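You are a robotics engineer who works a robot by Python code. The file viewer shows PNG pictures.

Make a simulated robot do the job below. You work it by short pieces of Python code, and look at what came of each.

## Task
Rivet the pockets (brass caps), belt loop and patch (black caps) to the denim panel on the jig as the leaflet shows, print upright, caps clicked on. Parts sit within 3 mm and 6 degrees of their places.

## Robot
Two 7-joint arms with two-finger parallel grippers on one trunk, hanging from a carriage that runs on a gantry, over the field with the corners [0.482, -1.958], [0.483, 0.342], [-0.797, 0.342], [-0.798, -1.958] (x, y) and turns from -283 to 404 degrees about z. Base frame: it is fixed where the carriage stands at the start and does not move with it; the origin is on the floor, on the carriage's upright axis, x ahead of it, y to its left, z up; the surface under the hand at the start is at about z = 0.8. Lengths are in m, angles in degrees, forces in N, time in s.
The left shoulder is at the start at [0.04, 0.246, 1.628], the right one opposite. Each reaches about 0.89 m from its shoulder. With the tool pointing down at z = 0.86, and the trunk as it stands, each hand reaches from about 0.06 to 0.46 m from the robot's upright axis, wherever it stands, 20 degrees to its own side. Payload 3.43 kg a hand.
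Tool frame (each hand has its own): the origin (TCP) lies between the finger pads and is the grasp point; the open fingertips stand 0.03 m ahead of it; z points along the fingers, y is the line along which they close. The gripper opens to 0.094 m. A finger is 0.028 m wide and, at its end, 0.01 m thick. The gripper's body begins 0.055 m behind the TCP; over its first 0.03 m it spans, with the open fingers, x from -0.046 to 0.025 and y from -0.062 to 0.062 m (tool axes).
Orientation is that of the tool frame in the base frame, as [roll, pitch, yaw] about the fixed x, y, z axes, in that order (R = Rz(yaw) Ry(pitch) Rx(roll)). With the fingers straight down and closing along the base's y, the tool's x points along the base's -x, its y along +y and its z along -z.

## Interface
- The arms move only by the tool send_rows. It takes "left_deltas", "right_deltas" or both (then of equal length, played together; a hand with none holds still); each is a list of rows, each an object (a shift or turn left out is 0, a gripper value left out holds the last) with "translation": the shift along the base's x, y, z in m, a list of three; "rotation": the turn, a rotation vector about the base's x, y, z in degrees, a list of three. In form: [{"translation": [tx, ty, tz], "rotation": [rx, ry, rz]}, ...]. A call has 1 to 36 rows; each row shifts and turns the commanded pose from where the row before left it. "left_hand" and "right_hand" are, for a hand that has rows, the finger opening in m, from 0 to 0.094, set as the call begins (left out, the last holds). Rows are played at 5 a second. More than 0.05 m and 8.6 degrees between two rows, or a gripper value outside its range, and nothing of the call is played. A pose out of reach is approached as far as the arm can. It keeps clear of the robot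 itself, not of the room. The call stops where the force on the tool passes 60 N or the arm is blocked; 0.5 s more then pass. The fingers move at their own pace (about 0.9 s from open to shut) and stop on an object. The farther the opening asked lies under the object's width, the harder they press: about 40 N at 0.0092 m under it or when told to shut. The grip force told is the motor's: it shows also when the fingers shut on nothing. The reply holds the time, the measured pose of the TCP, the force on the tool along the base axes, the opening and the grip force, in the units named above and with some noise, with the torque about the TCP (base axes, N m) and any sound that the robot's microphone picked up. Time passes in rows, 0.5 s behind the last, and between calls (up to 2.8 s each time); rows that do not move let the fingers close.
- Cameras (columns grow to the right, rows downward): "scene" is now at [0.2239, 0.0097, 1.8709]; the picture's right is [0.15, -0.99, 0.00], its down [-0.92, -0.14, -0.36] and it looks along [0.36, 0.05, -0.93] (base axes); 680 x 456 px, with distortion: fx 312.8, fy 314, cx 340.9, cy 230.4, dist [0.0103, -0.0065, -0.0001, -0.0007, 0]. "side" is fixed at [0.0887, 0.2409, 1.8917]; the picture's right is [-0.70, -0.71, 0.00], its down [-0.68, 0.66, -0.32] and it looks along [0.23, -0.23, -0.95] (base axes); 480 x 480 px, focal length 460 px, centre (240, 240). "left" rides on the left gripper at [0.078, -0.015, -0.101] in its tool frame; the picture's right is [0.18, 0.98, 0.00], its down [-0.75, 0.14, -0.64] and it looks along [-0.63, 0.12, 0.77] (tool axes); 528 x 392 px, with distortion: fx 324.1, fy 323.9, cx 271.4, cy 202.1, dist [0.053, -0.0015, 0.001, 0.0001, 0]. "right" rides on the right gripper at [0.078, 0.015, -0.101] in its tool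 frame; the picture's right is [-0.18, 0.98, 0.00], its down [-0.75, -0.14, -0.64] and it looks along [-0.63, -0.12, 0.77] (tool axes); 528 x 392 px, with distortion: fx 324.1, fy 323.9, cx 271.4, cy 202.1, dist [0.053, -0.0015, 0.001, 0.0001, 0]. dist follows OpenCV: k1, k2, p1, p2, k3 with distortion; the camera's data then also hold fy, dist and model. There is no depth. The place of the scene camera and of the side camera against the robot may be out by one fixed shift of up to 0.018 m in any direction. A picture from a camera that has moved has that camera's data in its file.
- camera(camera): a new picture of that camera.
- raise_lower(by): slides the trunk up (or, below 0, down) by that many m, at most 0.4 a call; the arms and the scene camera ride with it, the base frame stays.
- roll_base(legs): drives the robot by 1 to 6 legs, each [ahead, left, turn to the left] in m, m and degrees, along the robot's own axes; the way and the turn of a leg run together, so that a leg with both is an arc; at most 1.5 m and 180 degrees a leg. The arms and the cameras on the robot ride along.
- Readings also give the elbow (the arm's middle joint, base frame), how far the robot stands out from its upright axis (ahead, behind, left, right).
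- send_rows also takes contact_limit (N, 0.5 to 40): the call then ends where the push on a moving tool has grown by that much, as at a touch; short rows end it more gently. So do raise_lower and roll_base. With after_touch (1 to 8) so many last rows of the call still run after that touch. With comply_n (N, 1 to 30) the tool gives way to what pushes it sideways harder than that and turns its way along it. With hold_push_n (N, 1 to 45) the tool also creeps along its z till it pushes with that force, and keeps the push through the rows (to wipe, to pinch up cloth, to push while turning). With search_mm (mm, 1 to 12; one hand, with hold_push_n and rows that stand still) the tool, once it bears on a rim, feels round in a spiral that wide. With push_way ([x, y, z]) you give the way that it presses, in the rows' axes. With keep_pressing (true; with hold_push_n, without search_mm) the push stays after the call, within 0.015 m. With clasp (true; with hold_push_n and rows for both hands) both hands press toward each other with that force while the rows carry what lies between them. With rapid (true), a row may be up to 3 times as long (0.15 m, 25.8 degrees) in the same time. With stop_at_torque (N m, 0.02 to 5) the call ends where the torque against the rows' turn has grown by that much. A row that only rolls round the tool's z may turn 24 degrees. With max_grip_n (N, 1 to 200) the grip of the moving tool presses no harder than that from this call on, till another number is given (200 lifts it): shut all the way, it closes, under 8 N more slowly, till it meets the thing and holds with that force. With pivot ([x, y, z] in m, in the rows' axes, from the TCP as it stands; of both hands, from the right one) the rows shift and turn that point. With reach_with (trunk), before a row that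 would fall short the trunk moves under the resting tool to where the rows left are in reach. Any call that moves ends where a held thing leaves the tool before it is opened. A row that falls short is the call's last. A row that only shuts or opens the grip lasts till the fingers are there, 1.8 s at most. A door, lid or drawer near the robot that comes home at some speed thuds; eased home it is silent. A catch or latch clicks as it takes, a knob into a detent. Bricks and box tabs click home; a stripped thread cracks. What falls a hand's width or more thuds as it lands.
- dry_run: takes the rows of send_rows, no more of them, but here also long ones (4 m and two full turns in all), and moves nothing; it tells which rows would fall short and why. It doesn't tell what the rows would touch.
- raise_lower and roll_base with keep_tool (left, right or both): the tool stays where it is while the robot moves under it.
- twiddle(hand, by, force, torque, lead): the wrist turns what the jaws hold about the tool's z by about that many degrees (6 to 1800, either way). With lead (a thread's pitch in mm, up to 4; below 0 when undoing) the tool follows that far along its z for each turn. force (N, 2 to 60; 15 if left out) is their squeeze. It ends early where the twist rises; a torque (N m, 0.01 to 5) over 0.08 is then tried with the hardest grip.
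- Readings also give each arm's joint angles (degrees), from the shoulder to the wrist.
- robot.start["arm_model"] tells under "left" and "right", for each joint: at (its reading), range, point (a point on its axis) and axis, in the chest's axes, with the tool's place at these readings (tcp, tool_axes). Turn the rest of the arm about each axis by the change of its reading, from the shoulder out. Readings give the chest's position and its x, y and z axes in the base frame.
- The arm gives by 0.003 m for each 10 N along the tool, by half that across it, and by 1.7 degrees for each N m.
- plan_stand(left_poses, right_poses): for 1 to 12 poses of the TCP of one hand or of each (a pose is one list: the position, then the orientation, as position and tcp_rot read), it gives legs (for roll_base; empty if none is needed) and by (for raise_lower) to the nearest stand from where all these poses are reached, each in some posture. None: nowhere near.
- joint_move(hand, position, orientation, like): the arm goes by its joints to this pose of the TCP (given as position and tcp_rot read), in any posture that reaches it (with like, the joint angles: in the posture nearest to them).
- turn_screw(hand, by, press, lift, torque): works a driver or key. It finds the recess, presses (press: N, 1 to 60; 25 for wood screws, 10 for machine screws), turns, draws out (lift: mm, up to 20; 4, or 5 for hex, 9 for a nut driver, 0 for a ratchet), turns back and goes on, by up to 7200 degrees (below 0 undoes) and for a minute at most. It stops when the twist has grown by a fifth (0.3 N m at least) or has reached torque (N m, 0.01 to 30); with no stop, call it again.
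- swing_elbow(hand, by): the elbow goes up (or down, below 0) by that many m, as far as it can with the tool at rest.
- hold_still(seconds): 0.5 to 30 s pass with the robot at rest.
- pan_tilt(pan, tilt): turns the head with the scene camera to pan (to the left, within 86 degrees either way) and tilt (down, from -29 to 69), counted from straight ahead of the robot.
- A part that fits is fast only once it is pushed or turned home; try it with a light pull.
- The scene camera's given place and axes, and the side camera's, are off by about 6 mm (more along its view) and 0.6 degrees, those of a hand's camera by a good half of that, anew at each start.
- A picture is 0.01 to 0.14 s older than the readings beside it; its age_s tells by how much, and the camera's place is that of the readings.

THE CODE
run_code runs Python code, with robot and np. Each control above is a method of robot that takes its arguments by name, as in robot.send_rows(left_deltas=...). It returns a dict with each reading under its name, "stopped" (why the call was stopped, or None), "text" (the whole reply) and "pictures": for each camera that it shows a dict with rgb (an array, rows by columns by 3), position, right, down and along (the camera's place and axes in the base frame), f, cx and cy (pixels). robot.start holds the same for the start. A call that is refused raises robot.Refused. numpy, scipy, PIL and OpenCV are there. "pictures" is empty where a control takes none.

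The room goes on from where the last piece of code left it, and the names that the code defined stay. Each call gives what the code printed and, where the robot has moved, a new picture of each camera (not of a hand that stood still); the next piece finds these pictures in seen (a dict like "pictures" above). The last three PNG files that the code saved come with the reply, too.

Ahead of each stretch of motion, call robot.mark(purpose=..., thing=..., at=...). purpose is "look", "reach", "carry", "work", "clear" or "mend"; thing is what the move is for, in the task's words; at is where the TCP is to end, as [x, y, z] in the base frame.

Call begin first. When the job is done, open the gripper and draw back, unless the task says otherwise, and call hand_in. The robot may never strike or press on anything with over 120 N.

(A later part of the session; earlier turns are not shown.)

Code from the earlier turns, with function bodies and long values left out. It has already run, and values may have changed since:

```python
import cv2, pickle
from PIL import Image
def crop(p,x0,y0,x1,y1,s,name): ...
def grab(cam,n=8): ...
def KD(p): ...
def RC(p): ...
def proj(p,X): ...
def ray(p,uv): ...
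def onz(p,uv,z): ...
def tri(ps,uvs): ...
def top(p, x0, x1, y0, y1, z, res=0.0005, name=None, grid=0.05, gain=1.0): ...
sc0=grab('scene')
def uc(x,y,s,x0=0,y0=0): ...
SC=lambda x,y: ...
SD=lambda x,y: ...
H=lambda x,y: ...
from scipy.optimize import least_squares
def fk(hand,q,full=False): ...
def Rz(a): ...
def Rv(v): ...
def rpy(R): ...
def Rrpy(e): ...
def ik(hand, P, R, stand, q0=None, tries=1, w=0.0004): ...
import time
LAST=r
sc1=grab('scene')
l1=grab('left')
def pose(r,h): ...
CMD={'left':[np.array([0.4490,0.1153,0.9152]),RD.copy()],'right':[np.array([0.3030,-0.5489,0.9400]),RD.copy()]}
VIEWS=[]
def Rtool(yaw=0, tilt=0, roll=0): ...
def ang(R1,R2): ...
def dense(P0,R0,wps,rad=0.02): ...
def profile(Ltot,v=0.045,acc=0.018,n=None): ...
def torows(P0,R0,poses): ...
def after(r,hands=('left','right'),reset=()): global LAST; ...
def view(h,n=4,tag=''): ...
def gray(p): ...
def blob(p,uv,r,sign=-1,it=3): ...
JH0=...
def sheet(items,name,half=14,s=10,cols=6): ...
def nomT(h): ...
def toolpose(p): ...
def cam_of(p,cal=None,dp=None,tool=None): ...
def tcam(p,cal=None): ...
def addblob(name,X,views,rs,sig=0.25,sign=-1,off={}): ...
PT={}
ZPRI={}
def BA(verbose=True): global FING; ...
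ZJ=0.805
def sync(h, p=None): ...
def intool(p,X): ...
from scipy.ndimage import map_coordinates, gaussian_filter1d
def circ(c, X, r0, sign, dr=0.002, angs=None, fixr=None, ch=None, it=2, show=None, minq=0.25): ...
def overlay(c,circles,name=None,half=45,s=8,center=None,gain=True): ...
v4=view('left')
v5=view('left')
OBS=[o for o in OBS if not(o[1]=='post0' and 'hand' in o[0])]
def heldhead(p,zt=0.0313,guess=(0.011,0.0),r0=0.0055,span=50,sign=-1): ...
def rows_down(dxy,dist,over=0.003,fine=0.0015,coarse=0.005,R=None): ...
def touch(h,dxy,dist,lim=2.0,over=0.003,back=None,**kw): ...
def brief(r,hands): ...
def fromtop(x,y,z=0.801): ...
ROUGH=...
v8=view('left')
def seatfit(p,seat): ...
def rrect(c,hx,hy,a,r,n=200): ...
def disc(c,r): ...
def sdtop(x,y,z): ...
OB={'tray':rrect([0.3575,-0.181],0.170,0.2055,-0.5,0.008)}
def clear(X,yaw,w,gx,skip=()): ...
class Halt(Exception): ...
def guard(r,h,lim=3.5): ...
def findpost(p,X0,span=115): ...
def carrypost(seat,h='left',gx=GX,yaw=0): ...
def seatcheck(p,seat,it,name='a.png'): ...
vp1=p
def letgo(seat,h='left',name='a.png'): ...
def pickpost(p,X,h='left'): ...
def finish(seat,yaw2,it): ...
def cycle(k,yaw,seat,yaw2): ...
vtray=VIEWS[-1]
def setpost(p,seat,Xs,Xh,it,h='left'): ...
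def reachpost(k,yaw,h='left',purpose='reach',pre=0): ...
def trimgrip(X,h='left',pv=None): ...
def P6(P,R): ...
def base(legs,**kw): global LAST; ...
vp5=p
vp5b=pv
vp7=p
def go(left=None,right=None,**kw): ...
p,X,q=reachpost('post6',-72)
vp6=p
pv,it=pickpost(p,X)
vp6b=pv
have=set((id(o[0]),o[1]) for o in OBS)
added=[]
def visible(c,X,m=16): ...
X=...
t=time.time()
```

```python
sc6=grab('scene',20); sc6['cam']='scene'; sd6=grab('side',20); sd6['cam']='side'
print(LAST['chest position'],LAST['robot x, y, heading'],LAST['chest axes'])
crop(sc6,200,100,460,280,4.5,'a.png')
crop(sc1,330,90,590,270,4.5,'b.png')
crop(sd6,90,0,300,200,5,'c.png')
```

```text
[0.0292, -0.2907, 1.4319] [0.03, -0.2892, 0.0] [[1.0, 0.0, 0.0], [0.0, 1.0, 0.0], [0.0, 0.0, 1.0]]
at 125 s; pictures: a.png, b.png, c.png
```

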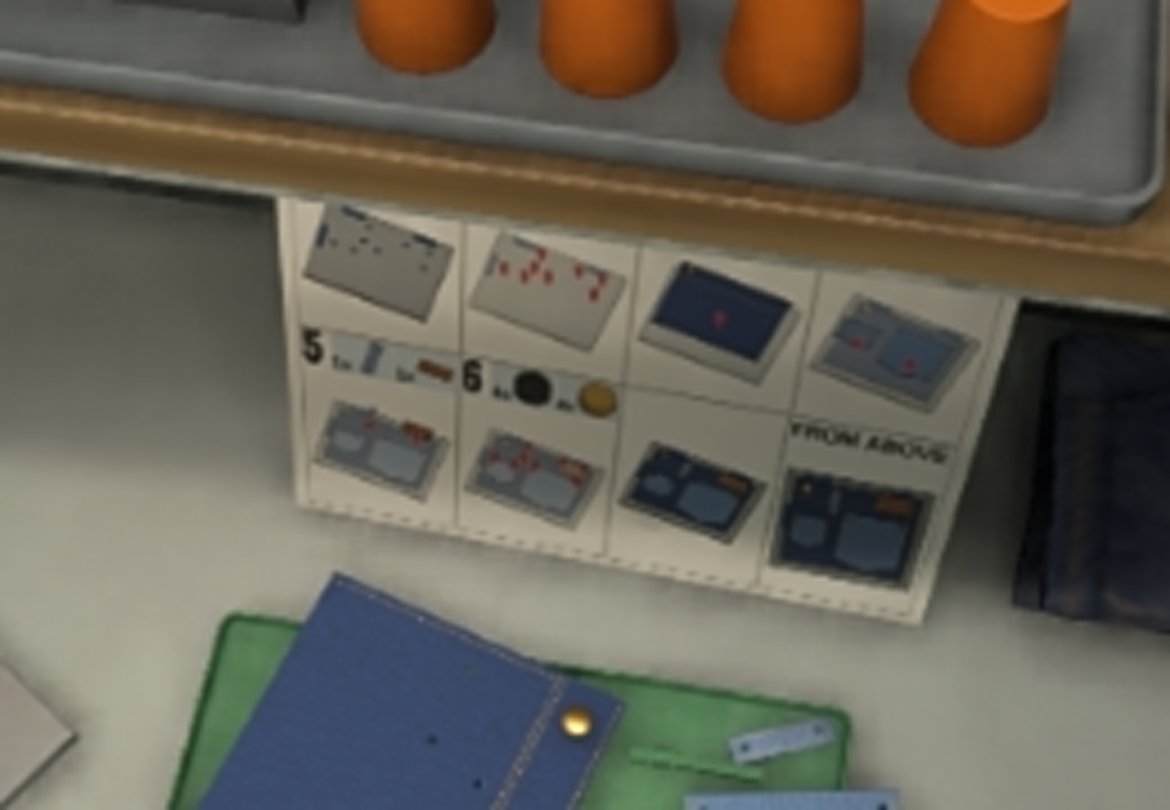

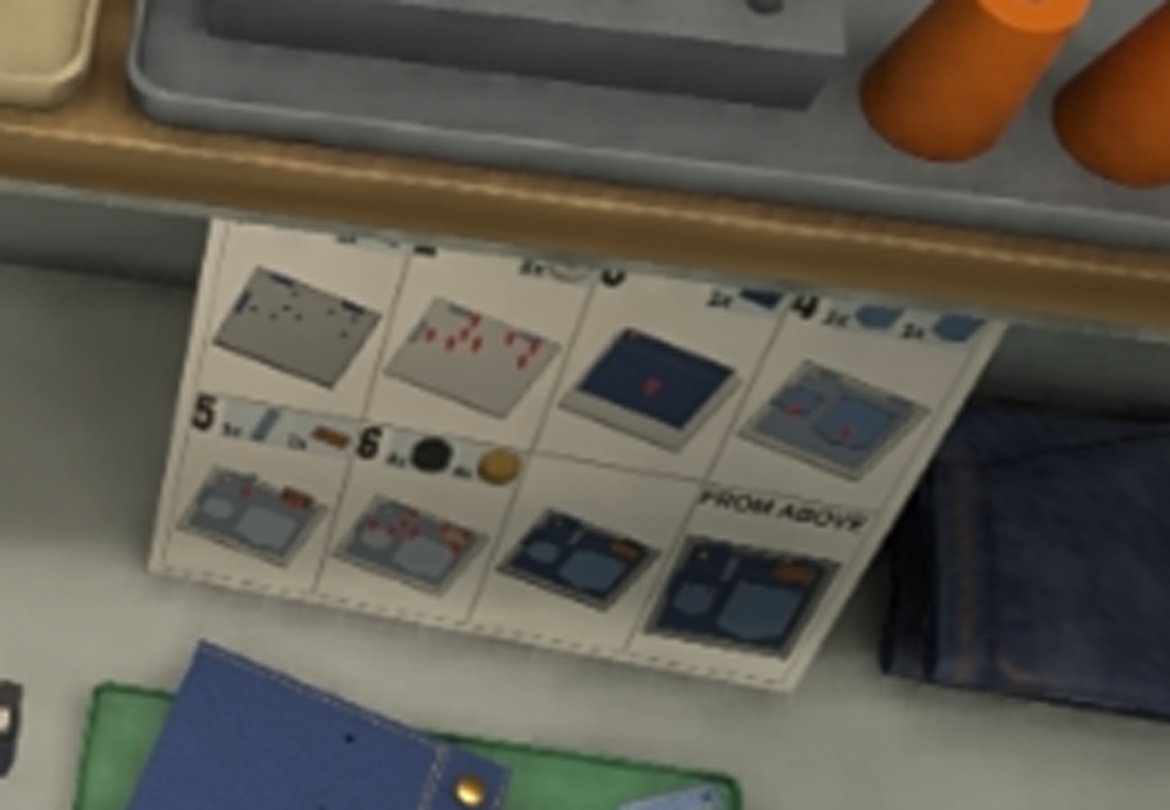

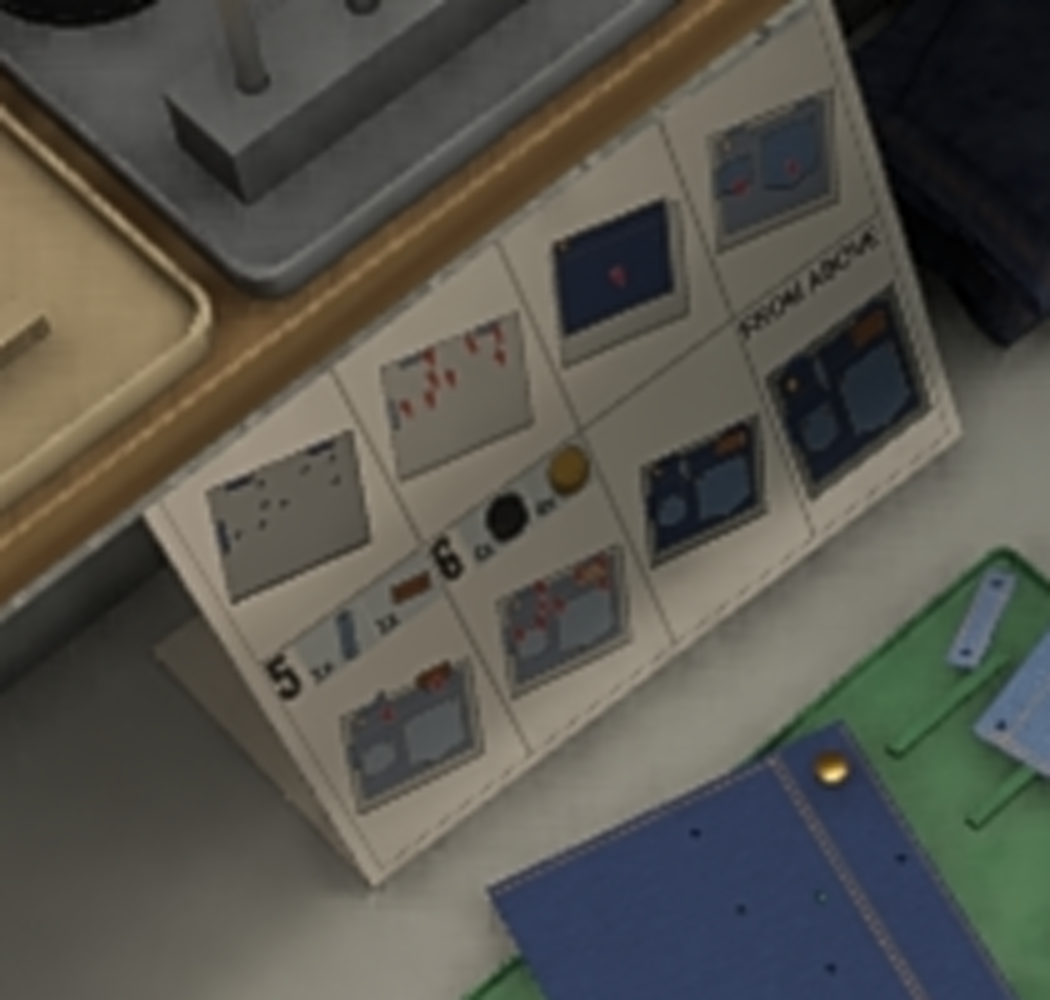

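```python
A=lambda x,y: uc(x,y,4.5,200,100); B=lambda x,y: uc(x,y,4.5,330,90); C=lambda x,y: uc(x,y,5,90,0)
cs=[cam_of(sc6),cam_of(sc1),cam_of(sd6)]
for n,a,b,c_ in (('leaf BL',(297,505),(149,570),(374,886)),('leaf BR',(921,626),(790,692),(962,433)),('blackdot',(532,387),(429,455),(507,517)),('brassdot',(597,399),(498,465),(568,468)),('arrow3',(720,319),(652,386),(618,277)),('button',(576,722),(470,790),(831,769))):
    print(n,*tri(cs,[A(*a),B(*b),C(*c_)]))
# shelf edge: top front edge as a line along y
def yline(c,uvs): return c['position'],ray(c,uvs)
def fitline(obs):
    def f(x):
        R=[]
        for c,uv in obs:
            d=ray(c,uv)[0]; t=(x[1]-c['position'][2])/d[2]; R.append(c['position'][0]+t*d[0]-x[0])
        return R
    o=least_squares(f,[0.5,1.35]); return o.x,np.round(o.fun,4)
print('shelf top edge',fitline([(cs[0],A(0,93)),(cs[0],A(1170,262)),(cs[1],B(0,128)),(cs[1],B(1170,277)),(cam_of(sc0),uc(700,388,2)),(cs[2],C(0,562)),(cs[2],C(740,0))]))
print('shelf low edge',fitline([(cs[0],A(0,146)),(cs[0],A(1170,316)),(cs[1],B(0,178)),(cs[1],B(1170,330)),(cs[2],C(0,603)),(cs[2],C(790,0))]))
e=(PT['Jp2']-PT['Jp1'])[:2]; 
names=list(JH0); JP=np.array([PT['J'+k][:2] for k in names])
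for a in (57.3,57.5,57.7):
    print(a,{k:tuple(np.round((Rz(-a)[:2,:2]@(PT['J'+k]-PT['Jc1'])[:2])*1000,1).tolist()) for k in names})
top(cam_of(sc6),0.22,0.60,-0.28,0.06,0.814,0.0004,'a.png',grid=0.02)
top(cam_of(sd6),0.22,0.60,-0.28,0.06,0.814,0.0004,'b.png',grid=0.02)
crop(VIEWS[43],0,290,50,340,16,'c.png')
```

```text
leaf BL [ 0.60927185 -0.00521047  0.80584283] [array([ 0. , -0.1]), array([-0.1,  0.2]), array([-0. , -0.1])]
leaf BR [ 0.59049292 -0.42414329  0.8045941 ] [array([-0. , -0.3]), array([0.2, 0.2]), array([0. , 0.2])]
blackdot [ 0.66324087 -0.16093766  0.91296903] [array([-0.1,  0.1]), array([0.4, 0. ]), array([-0.3,  0.1])]
brassdot [ 0.66142882 -0.20125168  0.9149429 ] [array([-0.1, -0.2]), array([0.3, 0.2]), array([-0.1,  0.2])]
arrow3 [ 0.6923548  -0.26843511  0.97114564] [array([ 0., -0.]), array([-0.1,  0.3]), array([-0.1, -0.3])]
button [ 0.48672439 -0.21633116  0.82338013] [array([ 0.3, -0.1]), array([-0.8,  0.4]), array([ 0.2, -0.6])]
shelf top edge (array([0.5041674 , 1.33477208]), array([ 0.0032, -0.0003,  0.0021,  0.0034,  0.002 , -0.0052, -0.0051]))
shelf low edge (array([0.47667336, 1.35110954]), array([ 0.0016, -0.0013, -0.0005,  0.0005, -0.0001, -0.0002]))
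57.3 {'c1': (0.0, 0.0), 'c2': (50.1, 0.1), 'l2': (63.0, 39.0), 'l1': (62.9, 87.0), 'p1': (99.9, 25.0), 't1': (154.8, 77.1), 't2': (210.7, 77.4), 'p2': (209.7, 25.4)}
57.5 {'c1': (0.0, 0.0), 'c2': (50.1, -0.1), 'l2': (63.1, 38.8), 'l1': (63.2, 86.8), 'p1': (100.0, 24.7), 't1': (155.0, 76.5), 't2': (210.9, 76.7), 'p2': (209.8, 24.7)}
57.7 {'c1': (0.0, 0.0), 'c2': (50.1, -0.3), 'l2': (63.2, 38.6), 'l1': (63.5, 86.6), 'p1': (100.1, 24.4), 't1': (155.3, 76.0), 't2': (211.2, 76.0), 'p2': (209.9, 24.0)}
at 125 s; pictures: a.png, b.png, c.png
```

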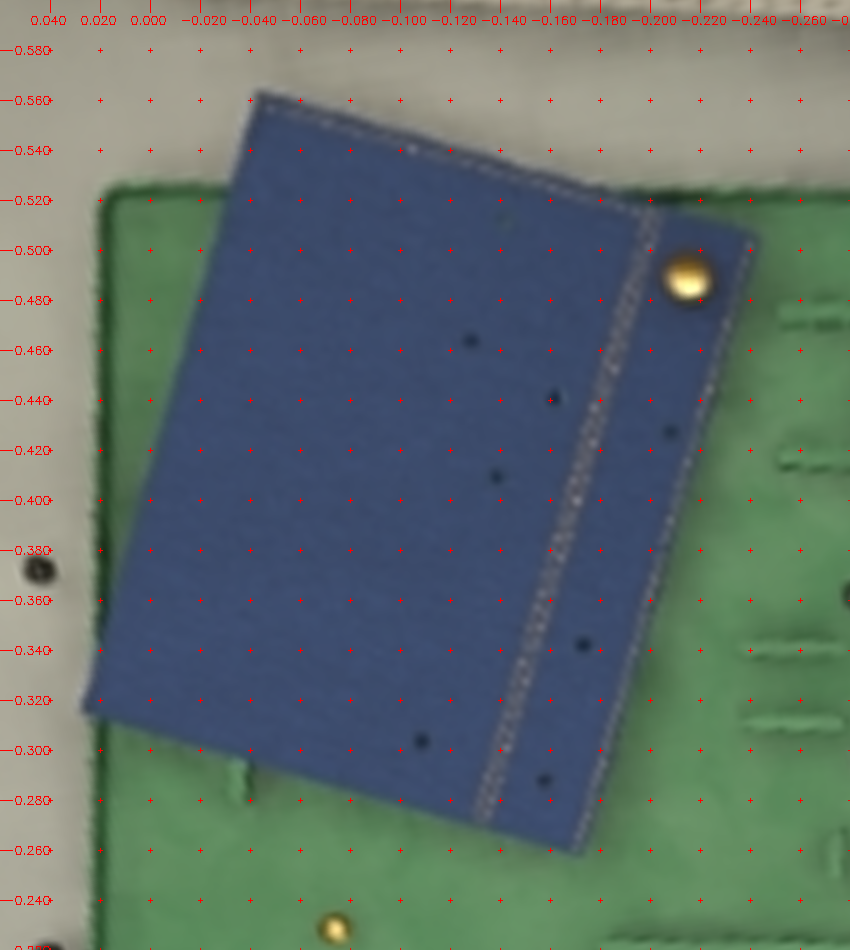

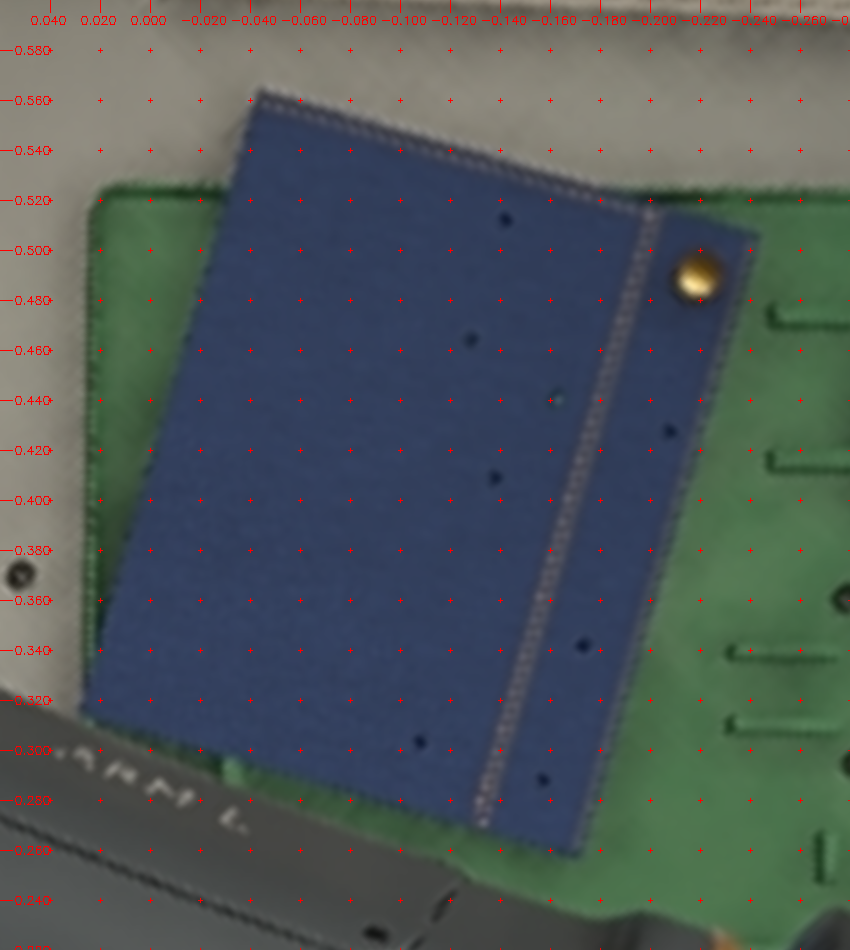

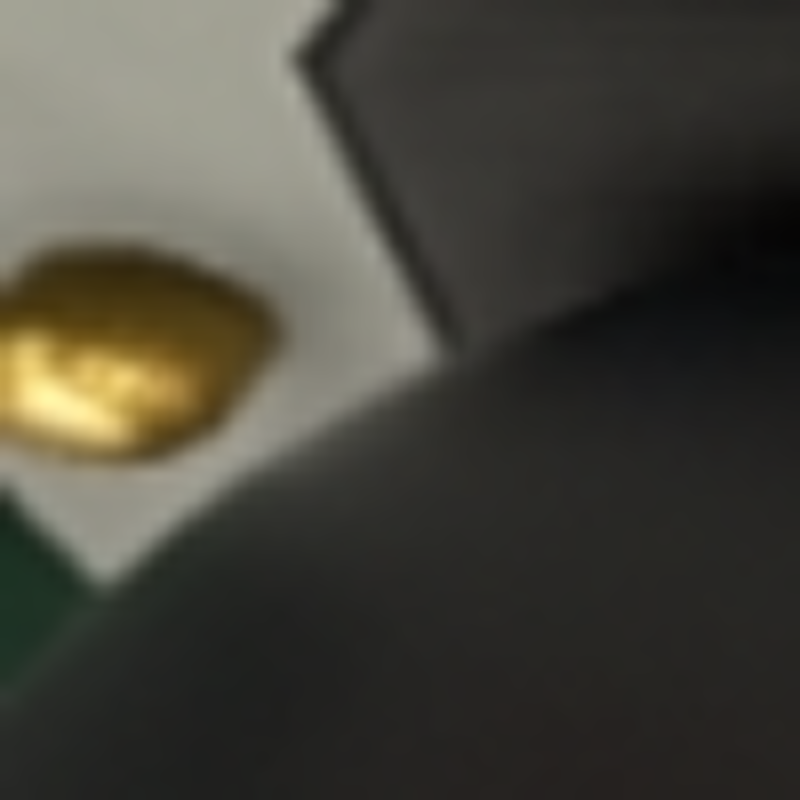

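```python
HOLE={'c1':(0,0),'c2':(50,0),'l2':(63,39),'l1':(63,87),'p1':(100,25),'t1':(155,77),'t2':(211,77),'p2':(210,25)}
HOLE={k:np.array(v)/1000 for k,v in HOLE.items()}
def fit2d(A_,B_):
    A_=np.array(A_);B_=np.array(B_); a0,b0=A_.mean(0),B_.mean(0); a=A_-a0;b=B_-b0
    th=np.degrees(np.arctan2((a[:,0]*b[:,1]-a[:,1]*b[:,0]).sum(),(a*b).sum())); R=Rz(th)[:2,:2]; t=b0-R@a0
    return t,th,np.round((A_@R.T+t-B_)*1000,2)
JT,JA,res=fit2d([HOLE[k] for k in HOLE],[PT['J'+k][:2] for k in HOLE]); print(JT,JA,res.tolist())
def J(u,v,z=None): return np.r_[JT+Rz(JA)[:2,:2]@[u,v],ZJ if z is None else z]
PH={'c1':(0.512,-0.142),'c2':(0.464,-0.1285),'l2':(0.4405,-0.162),'l1':(0.4275,-0.208),'p1':(0.409,-0.1385),'t1':(0.342,-0.1735),'t2':(0.288,-0.1575),'p2':(0.3035,-0.1085)}
pT,pA,res=fit2d([HOLE[k] for k in HOLE],[PH[k] for k in HOLE]); print(pT,pA,res.tolist())
for cn in ((0.3145,0.027),(0.564,-0.043),(0.507,-0.2445),(0.2575,-0.173)): print(np.round(Rz(-pA)[:2,:2]@(np.array(cn)-pT)*1000,1))
UM=0.107; VT=0.1005; VB=-0.1085
def panel_hands(T,a,ztop,gap=0.0,wl=0.08,tl=8.0,tr=4.0,below=0.005):
    M=Rz(a); O=np.r_[T,ztop]
    # right: narrow finger sides on the top edge, tool x = +v
    Rr=Rtool(a+90-180,tr); Pr=O+M@[UM,VT+gap,0]-Rr@[-0.0138,0,0.030-below]
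    # left: outer pad on the bottom edge, tool x = +u  (tool y = -v)
    Rl=Rtool(a-180,0,-tl); Pl=O+M@[UM,VB-gap,0]-Rl@[0,wl/2,0.030-below]
    return (Pl,Rl),(Pr,Rr)
(Pl,Rl),(Pr,Rr)=panel_hands(pT,pA,0.8135,0.003); print(Pl,Rl.round(2),Pr,Rr.round(2))
(Pl2,Rl2),(Pr2,Rr2)=panel_hands(JT,JA,0.815); print(Pl2,Pr2)
for st in [(-0.02,0.342,-20,1.43),(-0.02,0.342,-25,1.40),(0.0,0.342,-15,1.43),(-0.02,0.342,-30,1.43)]:
    for h,P,R,q0 in (('left',Pl2,Rl2,[40,40,-70,60,-40,-20,0]),('left',Pl2,Rl2,[5,20,-17,90,0,-70,18]),('right',Pr2,Rr2,[40,20,-90,70,-60,-30,100]),('right',Pr2,Rr2,[5,0,-50,70,0,-80,60])):
        q,e,mg=ik(h,P,R,st,q0=q0); el=Rz(st[2])@fk(h,q,True)[2][3]+[st[0],st[1],st[3]]
        print(st,h,'e%.3f m%.0f'%(e,mg),np.round(q).astype(int),np.round(el,2))
print(robot.plan_stand(left_poses=[P6(Pl2,Rl2)],right_poses=[P6(Pr2,Rr2)])['text'])
print(robot.plan_stand(left_poses=[P6(Pl,Rl)],right_poses=[P6(Pr,Rr)])['text'])
print('bin',tri([cam_of(sc0),cam_of(sc1)],[uc(318,692,2),np.array([110,343.])]))
tc=tcam(l1); im=cv2.resize(l1['rgb'],None,fx=4,fy=4,interpolation=cv2.INTER_CUBIC); im=np.clip(im*2.0,0,255).astype(np.uint8)
for s in (-1,1):
    X=np.array([[.0138,s*.0478,-.03],[.0138,s*.0478,.03],[-.0138,s*.0478,.03],[-.0138,s*.0478,-.03]])
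    cv2.polylines(im,[((proj(tc,X)+.5)*4-.5).round().astype(np.int32)],False,(255,255,0),1)
    X=np.array([[.0138,s*.0478,.03],[.0138,s*.0578,.03],[.0138,s*.0578,-.03]]); cv2.polylines(im,[((proj(tc,X)+.5)*4-.5).round().astype(np.int32)],False,(0,255,0),1)
Image.fromarray(np.hstack([im[350:1100,200:760],im[400:1150,1350:1950]])).save('a.png')
```

```text
[0.34474079 0.20106131] 57.42895489892657 [[0.08, -0.07], [-0.04, -0.17], [-0.06, -0.06], [-0.06, -0.06], [-0.06, 0.04], [-0.13, 0.12], [0.13, 0.08], [0.15, 0.11]]
[ 0.51205853 -0.14203368] 163.99101216080706 [[0.06, -0.03], [-0.0, 0.26], [0.25, -0.15], [0.01, -0.29], [0.04, 0.01], [-0.17, 0.2], [0.01, -0.36], [-0.19, 0.35]]
[ 236.5 -108. ]
[ -22.6 -109.5]
[-23.4  99.9]
[236.1 100. ]
[ 0.42999392 -0.04007865  0.84382363] [[-0.96  0.27 -0.04]
 [ 0.28  0.95 -0.13]
 [ 0.   -0.14 -0.99]] [ 0.37638652 -0.22691924  0.83747646] [[-0.28 -0.96  0.02]
 [-0.96  0.28  0.07]
 [-0.07  0.   -1.  ]]
[0.4633305  0.25227356 0.84532363] [0.30457898 0.35368639 0.83897646]
(-0.02, 0.342, -20, 1.43) left e0.000 m17 [ 60   2 -99  40 -67  -8  26] [0.37 0.44 1.25]
(-0.02, 0.342, -20, 1.43) left e0.000 m19 [ 26  -4 -17  52 -46 -84 -41] [0.26 0.47 1.14]
(-0.02, 0.342, -20, 1.43) right e0.000 m17 [ 18  -6 -62  67 -45 -77 118] [0.07 0.12 1.12]
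(-0.02, 0.342, -20, 1.43) right e0.000 m17 [ 11  -6 -59  72 -16 -81  88] [0.03 0.13 1.1 ]
(-0.02, 0.342, -25, 1.4) left e0.000 m15 [ 63  14 -99  58 -69  -9  36] [0.41 0.47 1.24]
(-0.02, 0.342, -25, 1.4) left e0.000 m18 [ 16  -5  -8  70 -29 -95 -60] [0.22 0.47 1.08]
(-0.02, 0.342, -25, 1.4) right e0.000 m13 [ 15 -10 -59  71 -44 -83 111] [0.04 0.13 1.09]
(-0.02, 0.342, -25, 1.4) right e0.000 m14 [ 10  -9 -61  75 -10 -86  79] [0.01 0.14 1.08]
(0.0, 0.342, -15, 1.43) left e0.000 m15 [ 57  -4 -94  34 -69 -14  20] [0.36 0.44 1.25]
(0.0, 0.342, -15, 1.43) left e0.000 m16 [ 26  -7 -22  51 -42 -84 -43] [0.26 0.47 1.14]
(0.0, 0.342, -15, 1.43) right e0.000 m21 [ 14  -2 -58  75 -43 -80 119] [0.08 0.1  1.11]
(0.0, 0.342, -15, 1.43) right e0.000 m21 [  7  -2 -58  79  -9 -83  84] [0.04 0.11 1.1 ]
(-0.02, 0.342, -30, 1.43) left e0.000 m21 [  62   19 -104   60  -63   -7   39] [0.43 0.46 1.27]
(-0.02, 0.342, -30, 1.43) left e0.000 m22 [ 16  -1  -4  66 -45 -90 -44] [0.24 0.47 1.11]
(-0.02, 0.342, -30, 1.43) right e0.000 m11 [ 19 -12 -67  61 -38 -76 107] [0.04 0.14 1.13]
(-0.02, 0.342, -30, 1.43) right e0.000 m11 [ 13 -12 -65  65 -17 -79  85] [0.02 0.15 1.12]
legs: [[0.15, 0.525, 0.0]]
by: 0.0
legs: []
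by: -0.1
bin (array([0.16801481, 0.50504395, 0.92617984]), [array([ 0.2, -0.6]), array([-0.2,  0.8])])
at 125 s; pictures: scene, side, a.png
```

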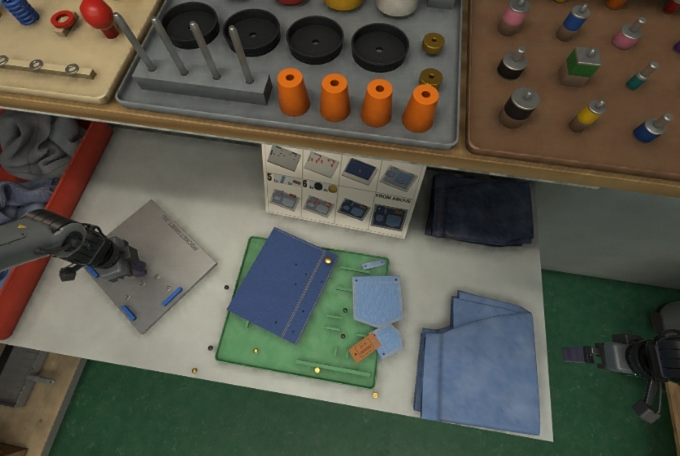

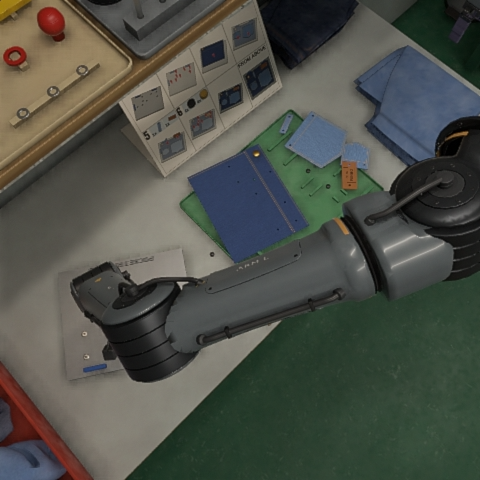

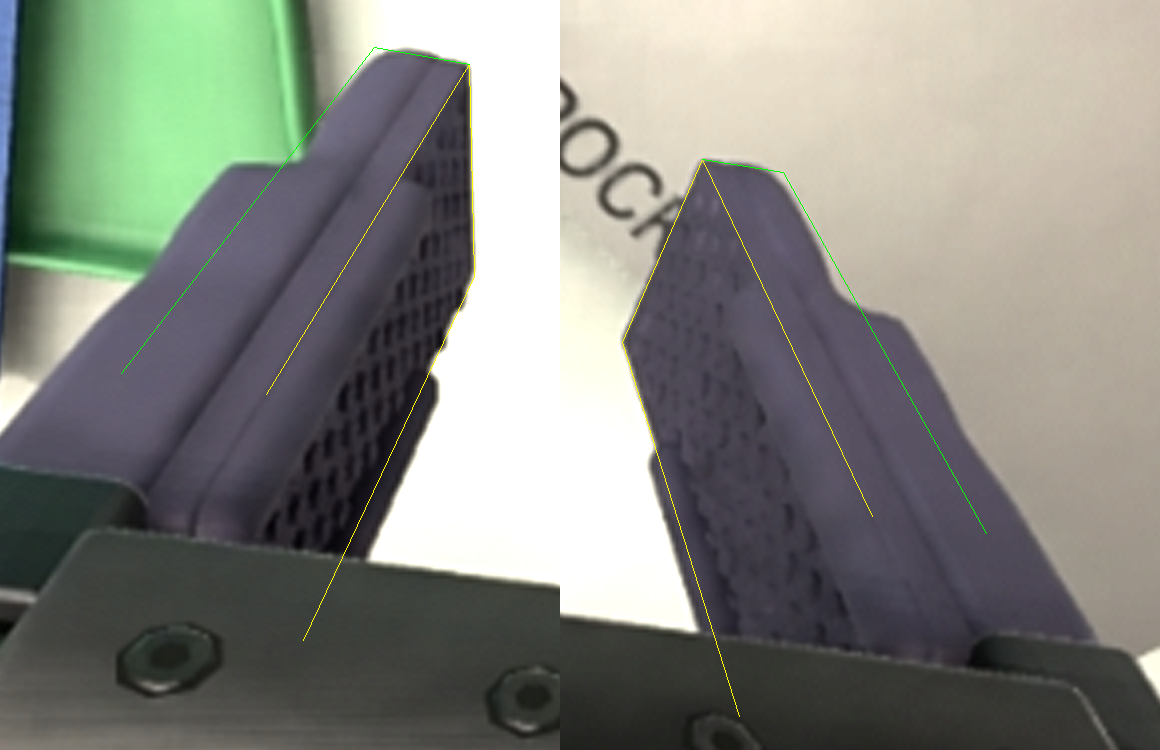

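```python
up=np.array([0,0,1.])
def dry(left=None,right=None,n=None):
    # waypoint lists -> a dry run of long rows
    a={}
    for h,w in (('left',left),('right',right)):
        if w is not None: a[h+'_deltas']=torows(CMD[h][0],CMD[h][1],w)
    return robot.dry_run(**a)['text']
PL=CMD['left'][0]; PR=CMD['right'][0]
wl=[(np.r_[PL[:2],0.885],CMD['left'][1]),(Pl+0.05*up,Rl),(Pl+0.02*up,Rl),(Pl,Rl)]
wr=[((PR+Pr)/2*[1,1,0]+0.93*up,Rtool(37)),(Pr+0.06*up,Rr),(Pr+0.02*up,Rr),(Pr,Rr)]
print(dry(wl,wr))
C0=np.r_[pT,0.8135]+Rz(pA)@[UM,-0.004,0]
def carry(C0,poses,Cn,da): return [(Cn+Rz(da)@(P-C0),Rz(da)@R) for P,R in poses]
def rel(P,R,st_new,st_now):  # the pose at stand st_now that equals (P,R) at st_new
    B=Rz(st_now[2]-st_new[2]); return np.r_[st_now[:2],0]+B@(P-np.r_[st_new[:2],0]),B@R
C1=J(UM,-0.004,0.815); print(C0,C1)
for stn in ((0.0,0.33,-15),(0.03,0.30,-10),(0.03,0.25,0)):
    Cn,B=rel(C1,np.eye(3),stn,(0.03,-0.289,0)); da=(JA-pA)-stn[2]
    L=list(wl);R_=list(wr)
    for f,dz in ((0,0.04),(0.25,0.06),(0.5,0.06),(0.75,0.05),(1,0.03),(1,0)):
        (a,b)=carry(C0,[(Pl,Rl),(Pr,Rr)],C0+(Cn-C0)*f+dz*up,da*f); L.append(a); R_.append(b)
    print(stn,np.round(Cn,3),da); print(dry(L,R_))
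```

```text
every row is in reach
[ 0.4103113  -0.10867947  0.8135    ] [0.4057146  0.28907945 0.815     ]
(0.0, 0.33, -15) [ 0.432 -0.224  0.815] -91.56205726188048
every row is in reach
(0.03, 0.3, -10) [ 0.402 -0.235  0.815] -96.56205726188048
every row is in reach
(0.03, 0.25, 0) [ 0.406 -0.25   0.815] -106.56205726188048
right hand would fall short: row 9 (row 9: joint 5, 7 at its end (1 is at the shoulder); short by 0.03 m and 27.0 degrees; another posture of the arm reaches the last pose; with reach_with the robot looks for a place from which the rows are in reach)
at 125 s; pictures: scene, side
```

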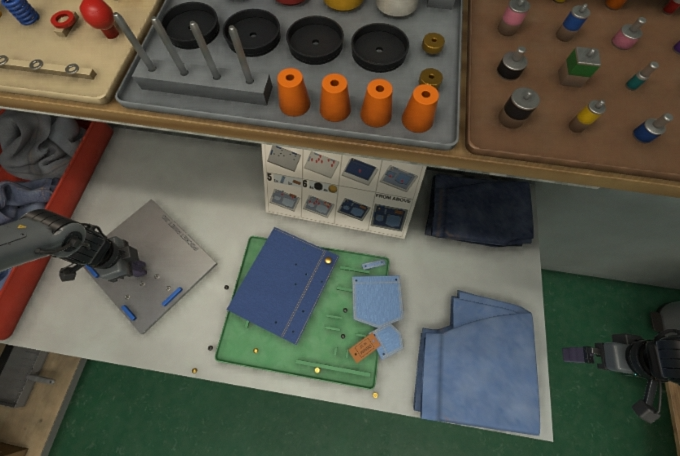

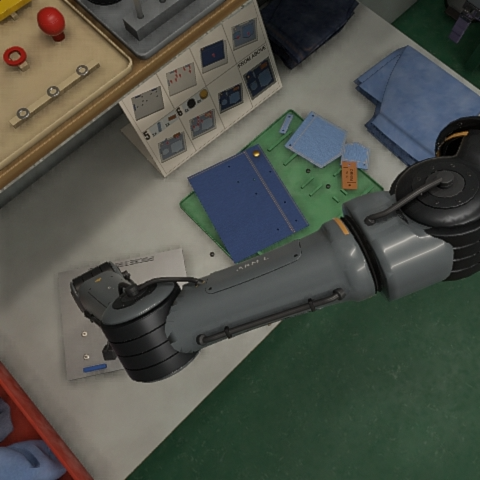

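```python
robot.mark(purpose="clear",thing="rivet post in its seat",at=[float(PL[0]),float(PL[1]),0.88])
r=go(left=[(np.r_[PL[:2],0.88],None)],quiet=True); guard(r,'left')
robot.mark(purpose="reach",thing="denim panel (both hands, at its top and bottom edges)",at=list(map(float,Pr)))
r=go(left=[(Pl+0.045*up,Rl),(Pl+0.022*up,Rl)],right=[((PR+Pr)/2*[1,1,0]+0.925*up,Rtool(37)),(Pr+0.05*up,Rr),(Pr+0.022*up,Rr)],lw=0.08,rw=0.04,rad=0.03)
print(r['left_elbow'],r['right_elbow'])
vl=view('left'); sync('left',vl); vr=view('right'); sync('right',vr)
crop(vl,0,0,528,300,2.4,'a.png'); crop(vr,0,0,528,300,2.4,'b.png')
```

```text
left t 129.9 pos [0.4308, -0.0421, 0.8658] rot [-172.0, 0.0, 164.0] F [0.0, 0.0, 0.0] T [0.02, 0.04, 0.04] w 0.08 g 0.1 q [  62   44 -106   89  -50  -12  114]
right t 129.9 pos [0.3775, -0.2253, 0.861] rot [180.0, 3.9, -106.3] F [-0.2, -0.5, 0.1] T [0.02, -0.01, -0.01] w 0.0403 g 0.0 q [ 52   2 -97  72 -64 -33  80]
[0.2992, 0.1718, 1.2999] [0.3332, -0.5154, 1.2189]
at 130 s; pictures: scene, right, left, side, a.png, b.png
```

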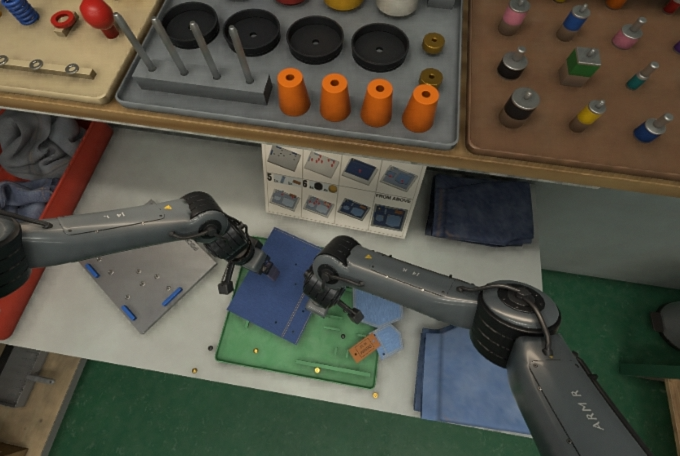

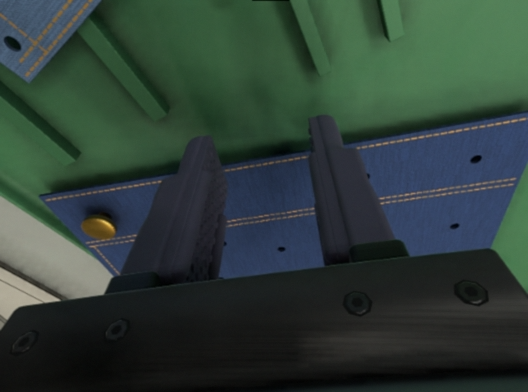

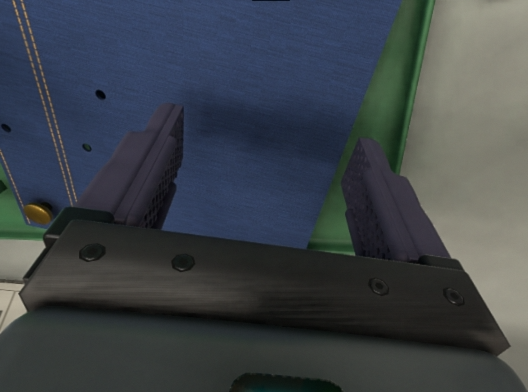

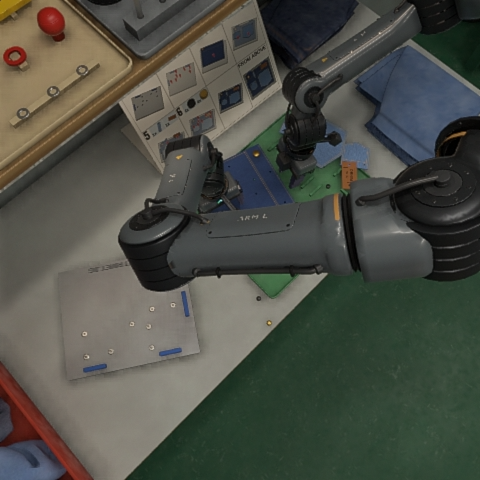

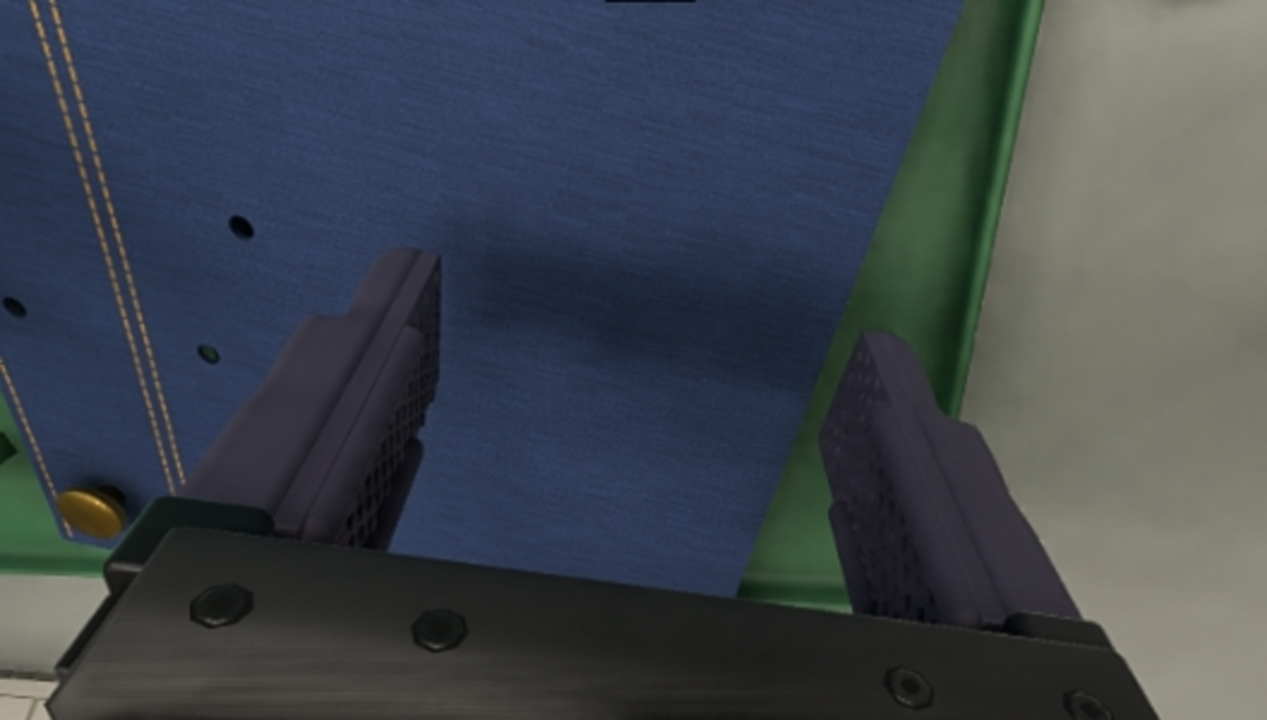

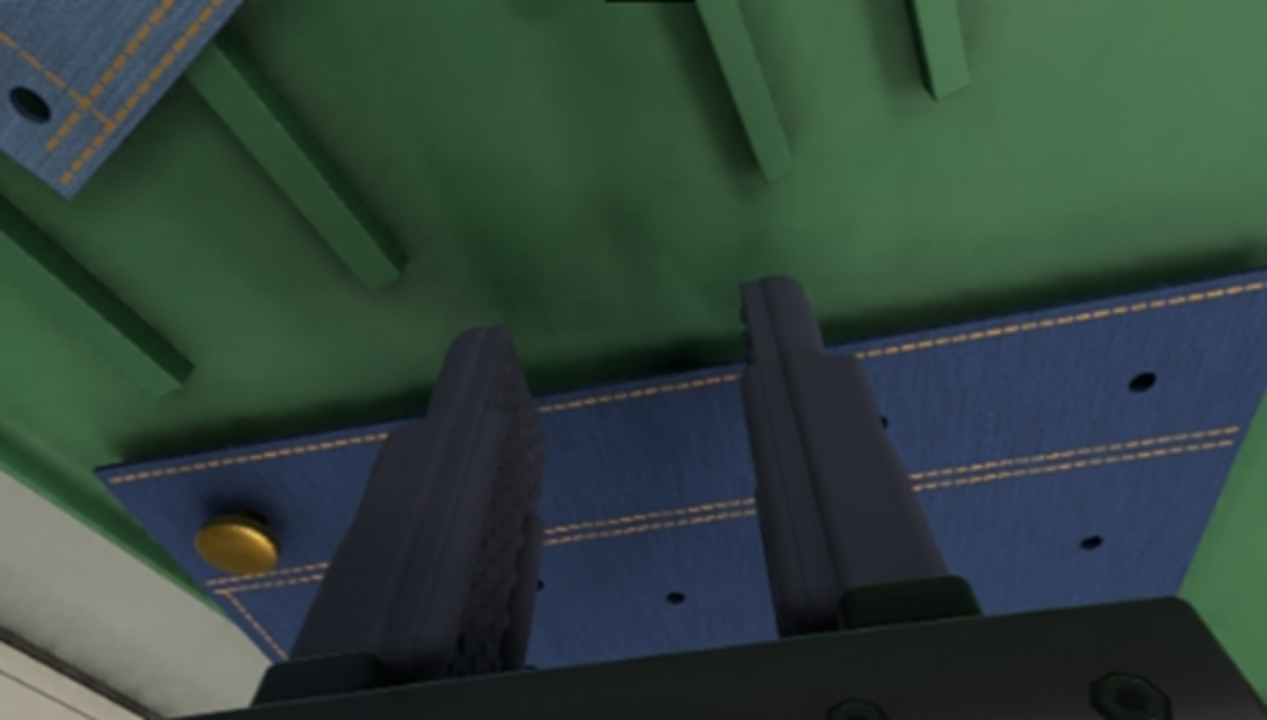

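```python
def Tm(x): return np.array(x[:3],float),Rz(x[3])@Rv([x[4],x[5],0])
def xf(x,pts):
    t,R=Tm(x); pts=np.atleast_2d(pts); 
    if pts.shape[1]==2: pts=np.c_[pts,np.zeros(len(pts))]
    return pts@R.T+t
def inpart(c,x):
    # the camera expressed in the part's frame
    t,R=Tm(x); q=dict(c); q['position']=R.T@(c['position']-t)
    for k in ('right','down','along'): q[k]=R.T@c[k]
    return q
def holeobs(c,x,pt,r0=0.0023,ch=(0,0,1),dr=0.0016):
    q=inpart(c,x); best=None
    for dx in (-.0015,0,.0015):
        for dy in (-.0015,0,.0015):
            X,rr,ql=circ(q,[pt[0]+dx,pt[1]+dy,0],r0,1,dr=dr,ch=ch,fixr=r0,angs=np.arange(0,360,15),it=2)
            if best is None or ql>best[1]: best=(X,ql)
    X,rr,ql=circ(q,best[0],r0,1,dr=0.0008,ch=ch,angs=np.arange(0,360,10))
    return proj(q,X)[0],rr,ql
def edgeobs(c,x,A_,B_,ch,n=12,dr=0.003,side=1):
    # edge points near the segment A->B of the part's plane; ch rises towards the left of A->B if side=1
    q=inpart(c,x); g=c['rgb'].astype(float)@np.array(ch,float); A_=np.array(A_,float);B_=np.array(B_,float); d=(B_-A_)/np.linalg.norm(B_-A_); nrm=np.array([-d[1],d[0]])*side
    out=[]; rr=np.arange(-dr,dr,0.00005)
    for s in np.linspace(0,1,n):
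        pr=0
        for o in (-.001,0,.001):
            P_=A_+(B_-A_)*s+d*o+rr[:,None]*nrm; uv=proj(q,np.c_[P_,np.zeros(len(rr))]); pr=pr+map_coordinates(g,[uv[:,1],uv[:,0]],order=1,mode='nearest')
        pr=gaussian_filter1d(pr/3,5,order=1,mode='nearest'); i=np.argmax(pr)
        if 2<i<len(rr)-3 and pr[i]>0.15: out.append(np.r_[A_+(B_-A_)*s+rr[i]*nrm,0])
    out=np.array(out); return proj(q,out),out
def fitpart(x0,obs,edges=(),prior=None,sig=None):
    # obs: (camera, model point, uv, sigma px); edges: (camera, A, B, uvs, sigma m)
    def f(x):
        R=[(proj(c,xf(x,pt))[0]-uv)/s for c,pt,uv,s in obs]
        for c,A_,B_,uvs,s in edges:
            X=onz(inpart(c,x),uvs,0)[:,:2]; d=(np.array(B_)-A_)/np.linalg.norm(np.array(B_)-A_); R.append(((X-A_)@[-d[1],d[0]])/s)
        if prior is not None: R.append((x-prior)/sig)
        return np.concatenate(R)
    o=least_squares(f,np.array(x0,float),x_scale=[.001]*3+[.2]*3,loss='soft_l1',f_scale=2); sd=np.sqrt(np.diag(np.linalg.pinv(o.jac.T@o.jac)))
    return o.x,sd,o.fun
def pr6(x): return '[%.4f %.4f %.4f | %.2f %.2f %.2f]'%tuple(x)
xp=np.array([pT[0],pT[1],0.8135,pA,0,0]); cl,cr=cam_of(vl),cam_of(vr); ob=[]
for c,v,ks in ((cl,vl,('p1','l2','l1')),(cr,vr,('p1','t2','p2'))):
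    for k in ks:
        uv,rr,q=holeobs(c,xp,HOLE[k]); print(v['hand'],k,np.round(uv,1),round(rr,5),round(q,2)); ob.append((c,HOLE[k],uv,0.3,v,k))
for cc,v in ((cam_of(sc6),sc6),(cam_of(sd6),sd6)):
    for k in ('c2','p1','t1','t2','p2','l1'): ob.append((cc,HOLE[k],blob(v,proj(cc,xf(xp,HOLE[k]))[0],2.2),0.4,v,k))
xp,sd,res=fitpart(xp,[o[:4] for o in ob]); print(pr6(xp),np.round(sd,4),np.round(res,1))
uvs,E=edgeobs(cl,xp,(0.02,VB),(0.15,VB),(0,-1,1)); print('bottom',np.round(E[:,1]*1000,1))
uvs,E=edgeobs(cr,xp,(-0.015,VT),(0.05,VT),(0,-1,1),side=-1); print('top',np.round(E[:,1]*1000,1))
uvs,E=edgeobs(cr,xp,(0.16,VT),(0.225,VT),(0,-1,1),side=-1); print('top',np.round(E[:,1]*1000,1))
uvs,E=edgeobs(cr,xp,(0.237,0.01),(0.237,0.06),(0,-1,1),side=1); print('right',np.round(E[:,0]*1000,1))
a=top(cr,0.29,0.52,-0.32,-0.16,0.811,0.00025,'a.png',grid=0.01)
crop(vr,0,0,40,60,14,'b.png')
```

```text
left p1 [100.   94.4] 0.00264 1.0
left l2 [ 86.5 147.2] 0.00268 1.0
left l1 [  5.6 127.6] 0.00266 1.0
right p1 [281.  248.8] 0.00241 0.89
right t2 [475.6 158.8] 0.00246 1.0
right p2 [454.2 226. ] 0.00243 1.0
[0.5118 -0.1427 0.8145 | 164.06 -0.29 0.48] [1.000e-04 2.000e-04 4.000e-04 8.440e-02 2.131e-01 1.391e-01] [ 0.4 -0.9  0.1  0.   0.  -0.3  0.   1.2 -0.7  0.8 -0.3 -0.1  0.7  0.2
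  0.4  0.9  0.9  0.9  1.2  0.3  0.5  0.8  0.7  0.   1.  -0.1  1.2 -0.7
  0.7  0.2  1.3 -0.4  0.8 -0.   1.  -0.5]
bottom [-109.7 -109.7 -109.7 -109.8 -109.8 -109.9 -109.8 -109.9 -109.8 -110.
 -110. ]
top [101.4 101.3 101.4 101.3 101.6 101.4 101.6 101.4 101.6 101.5 101.5 101.3]
top [101.  101.  100.8 101.1 101.2 101.  101.2 101.  100.8 101.4 101.  101.2]
right [237.  237.1 237.  237.  237.2 237.2 237.  237.  237.1 237.1 237.2 237.1]
at 130 s; pictures: a.png, b.png
```

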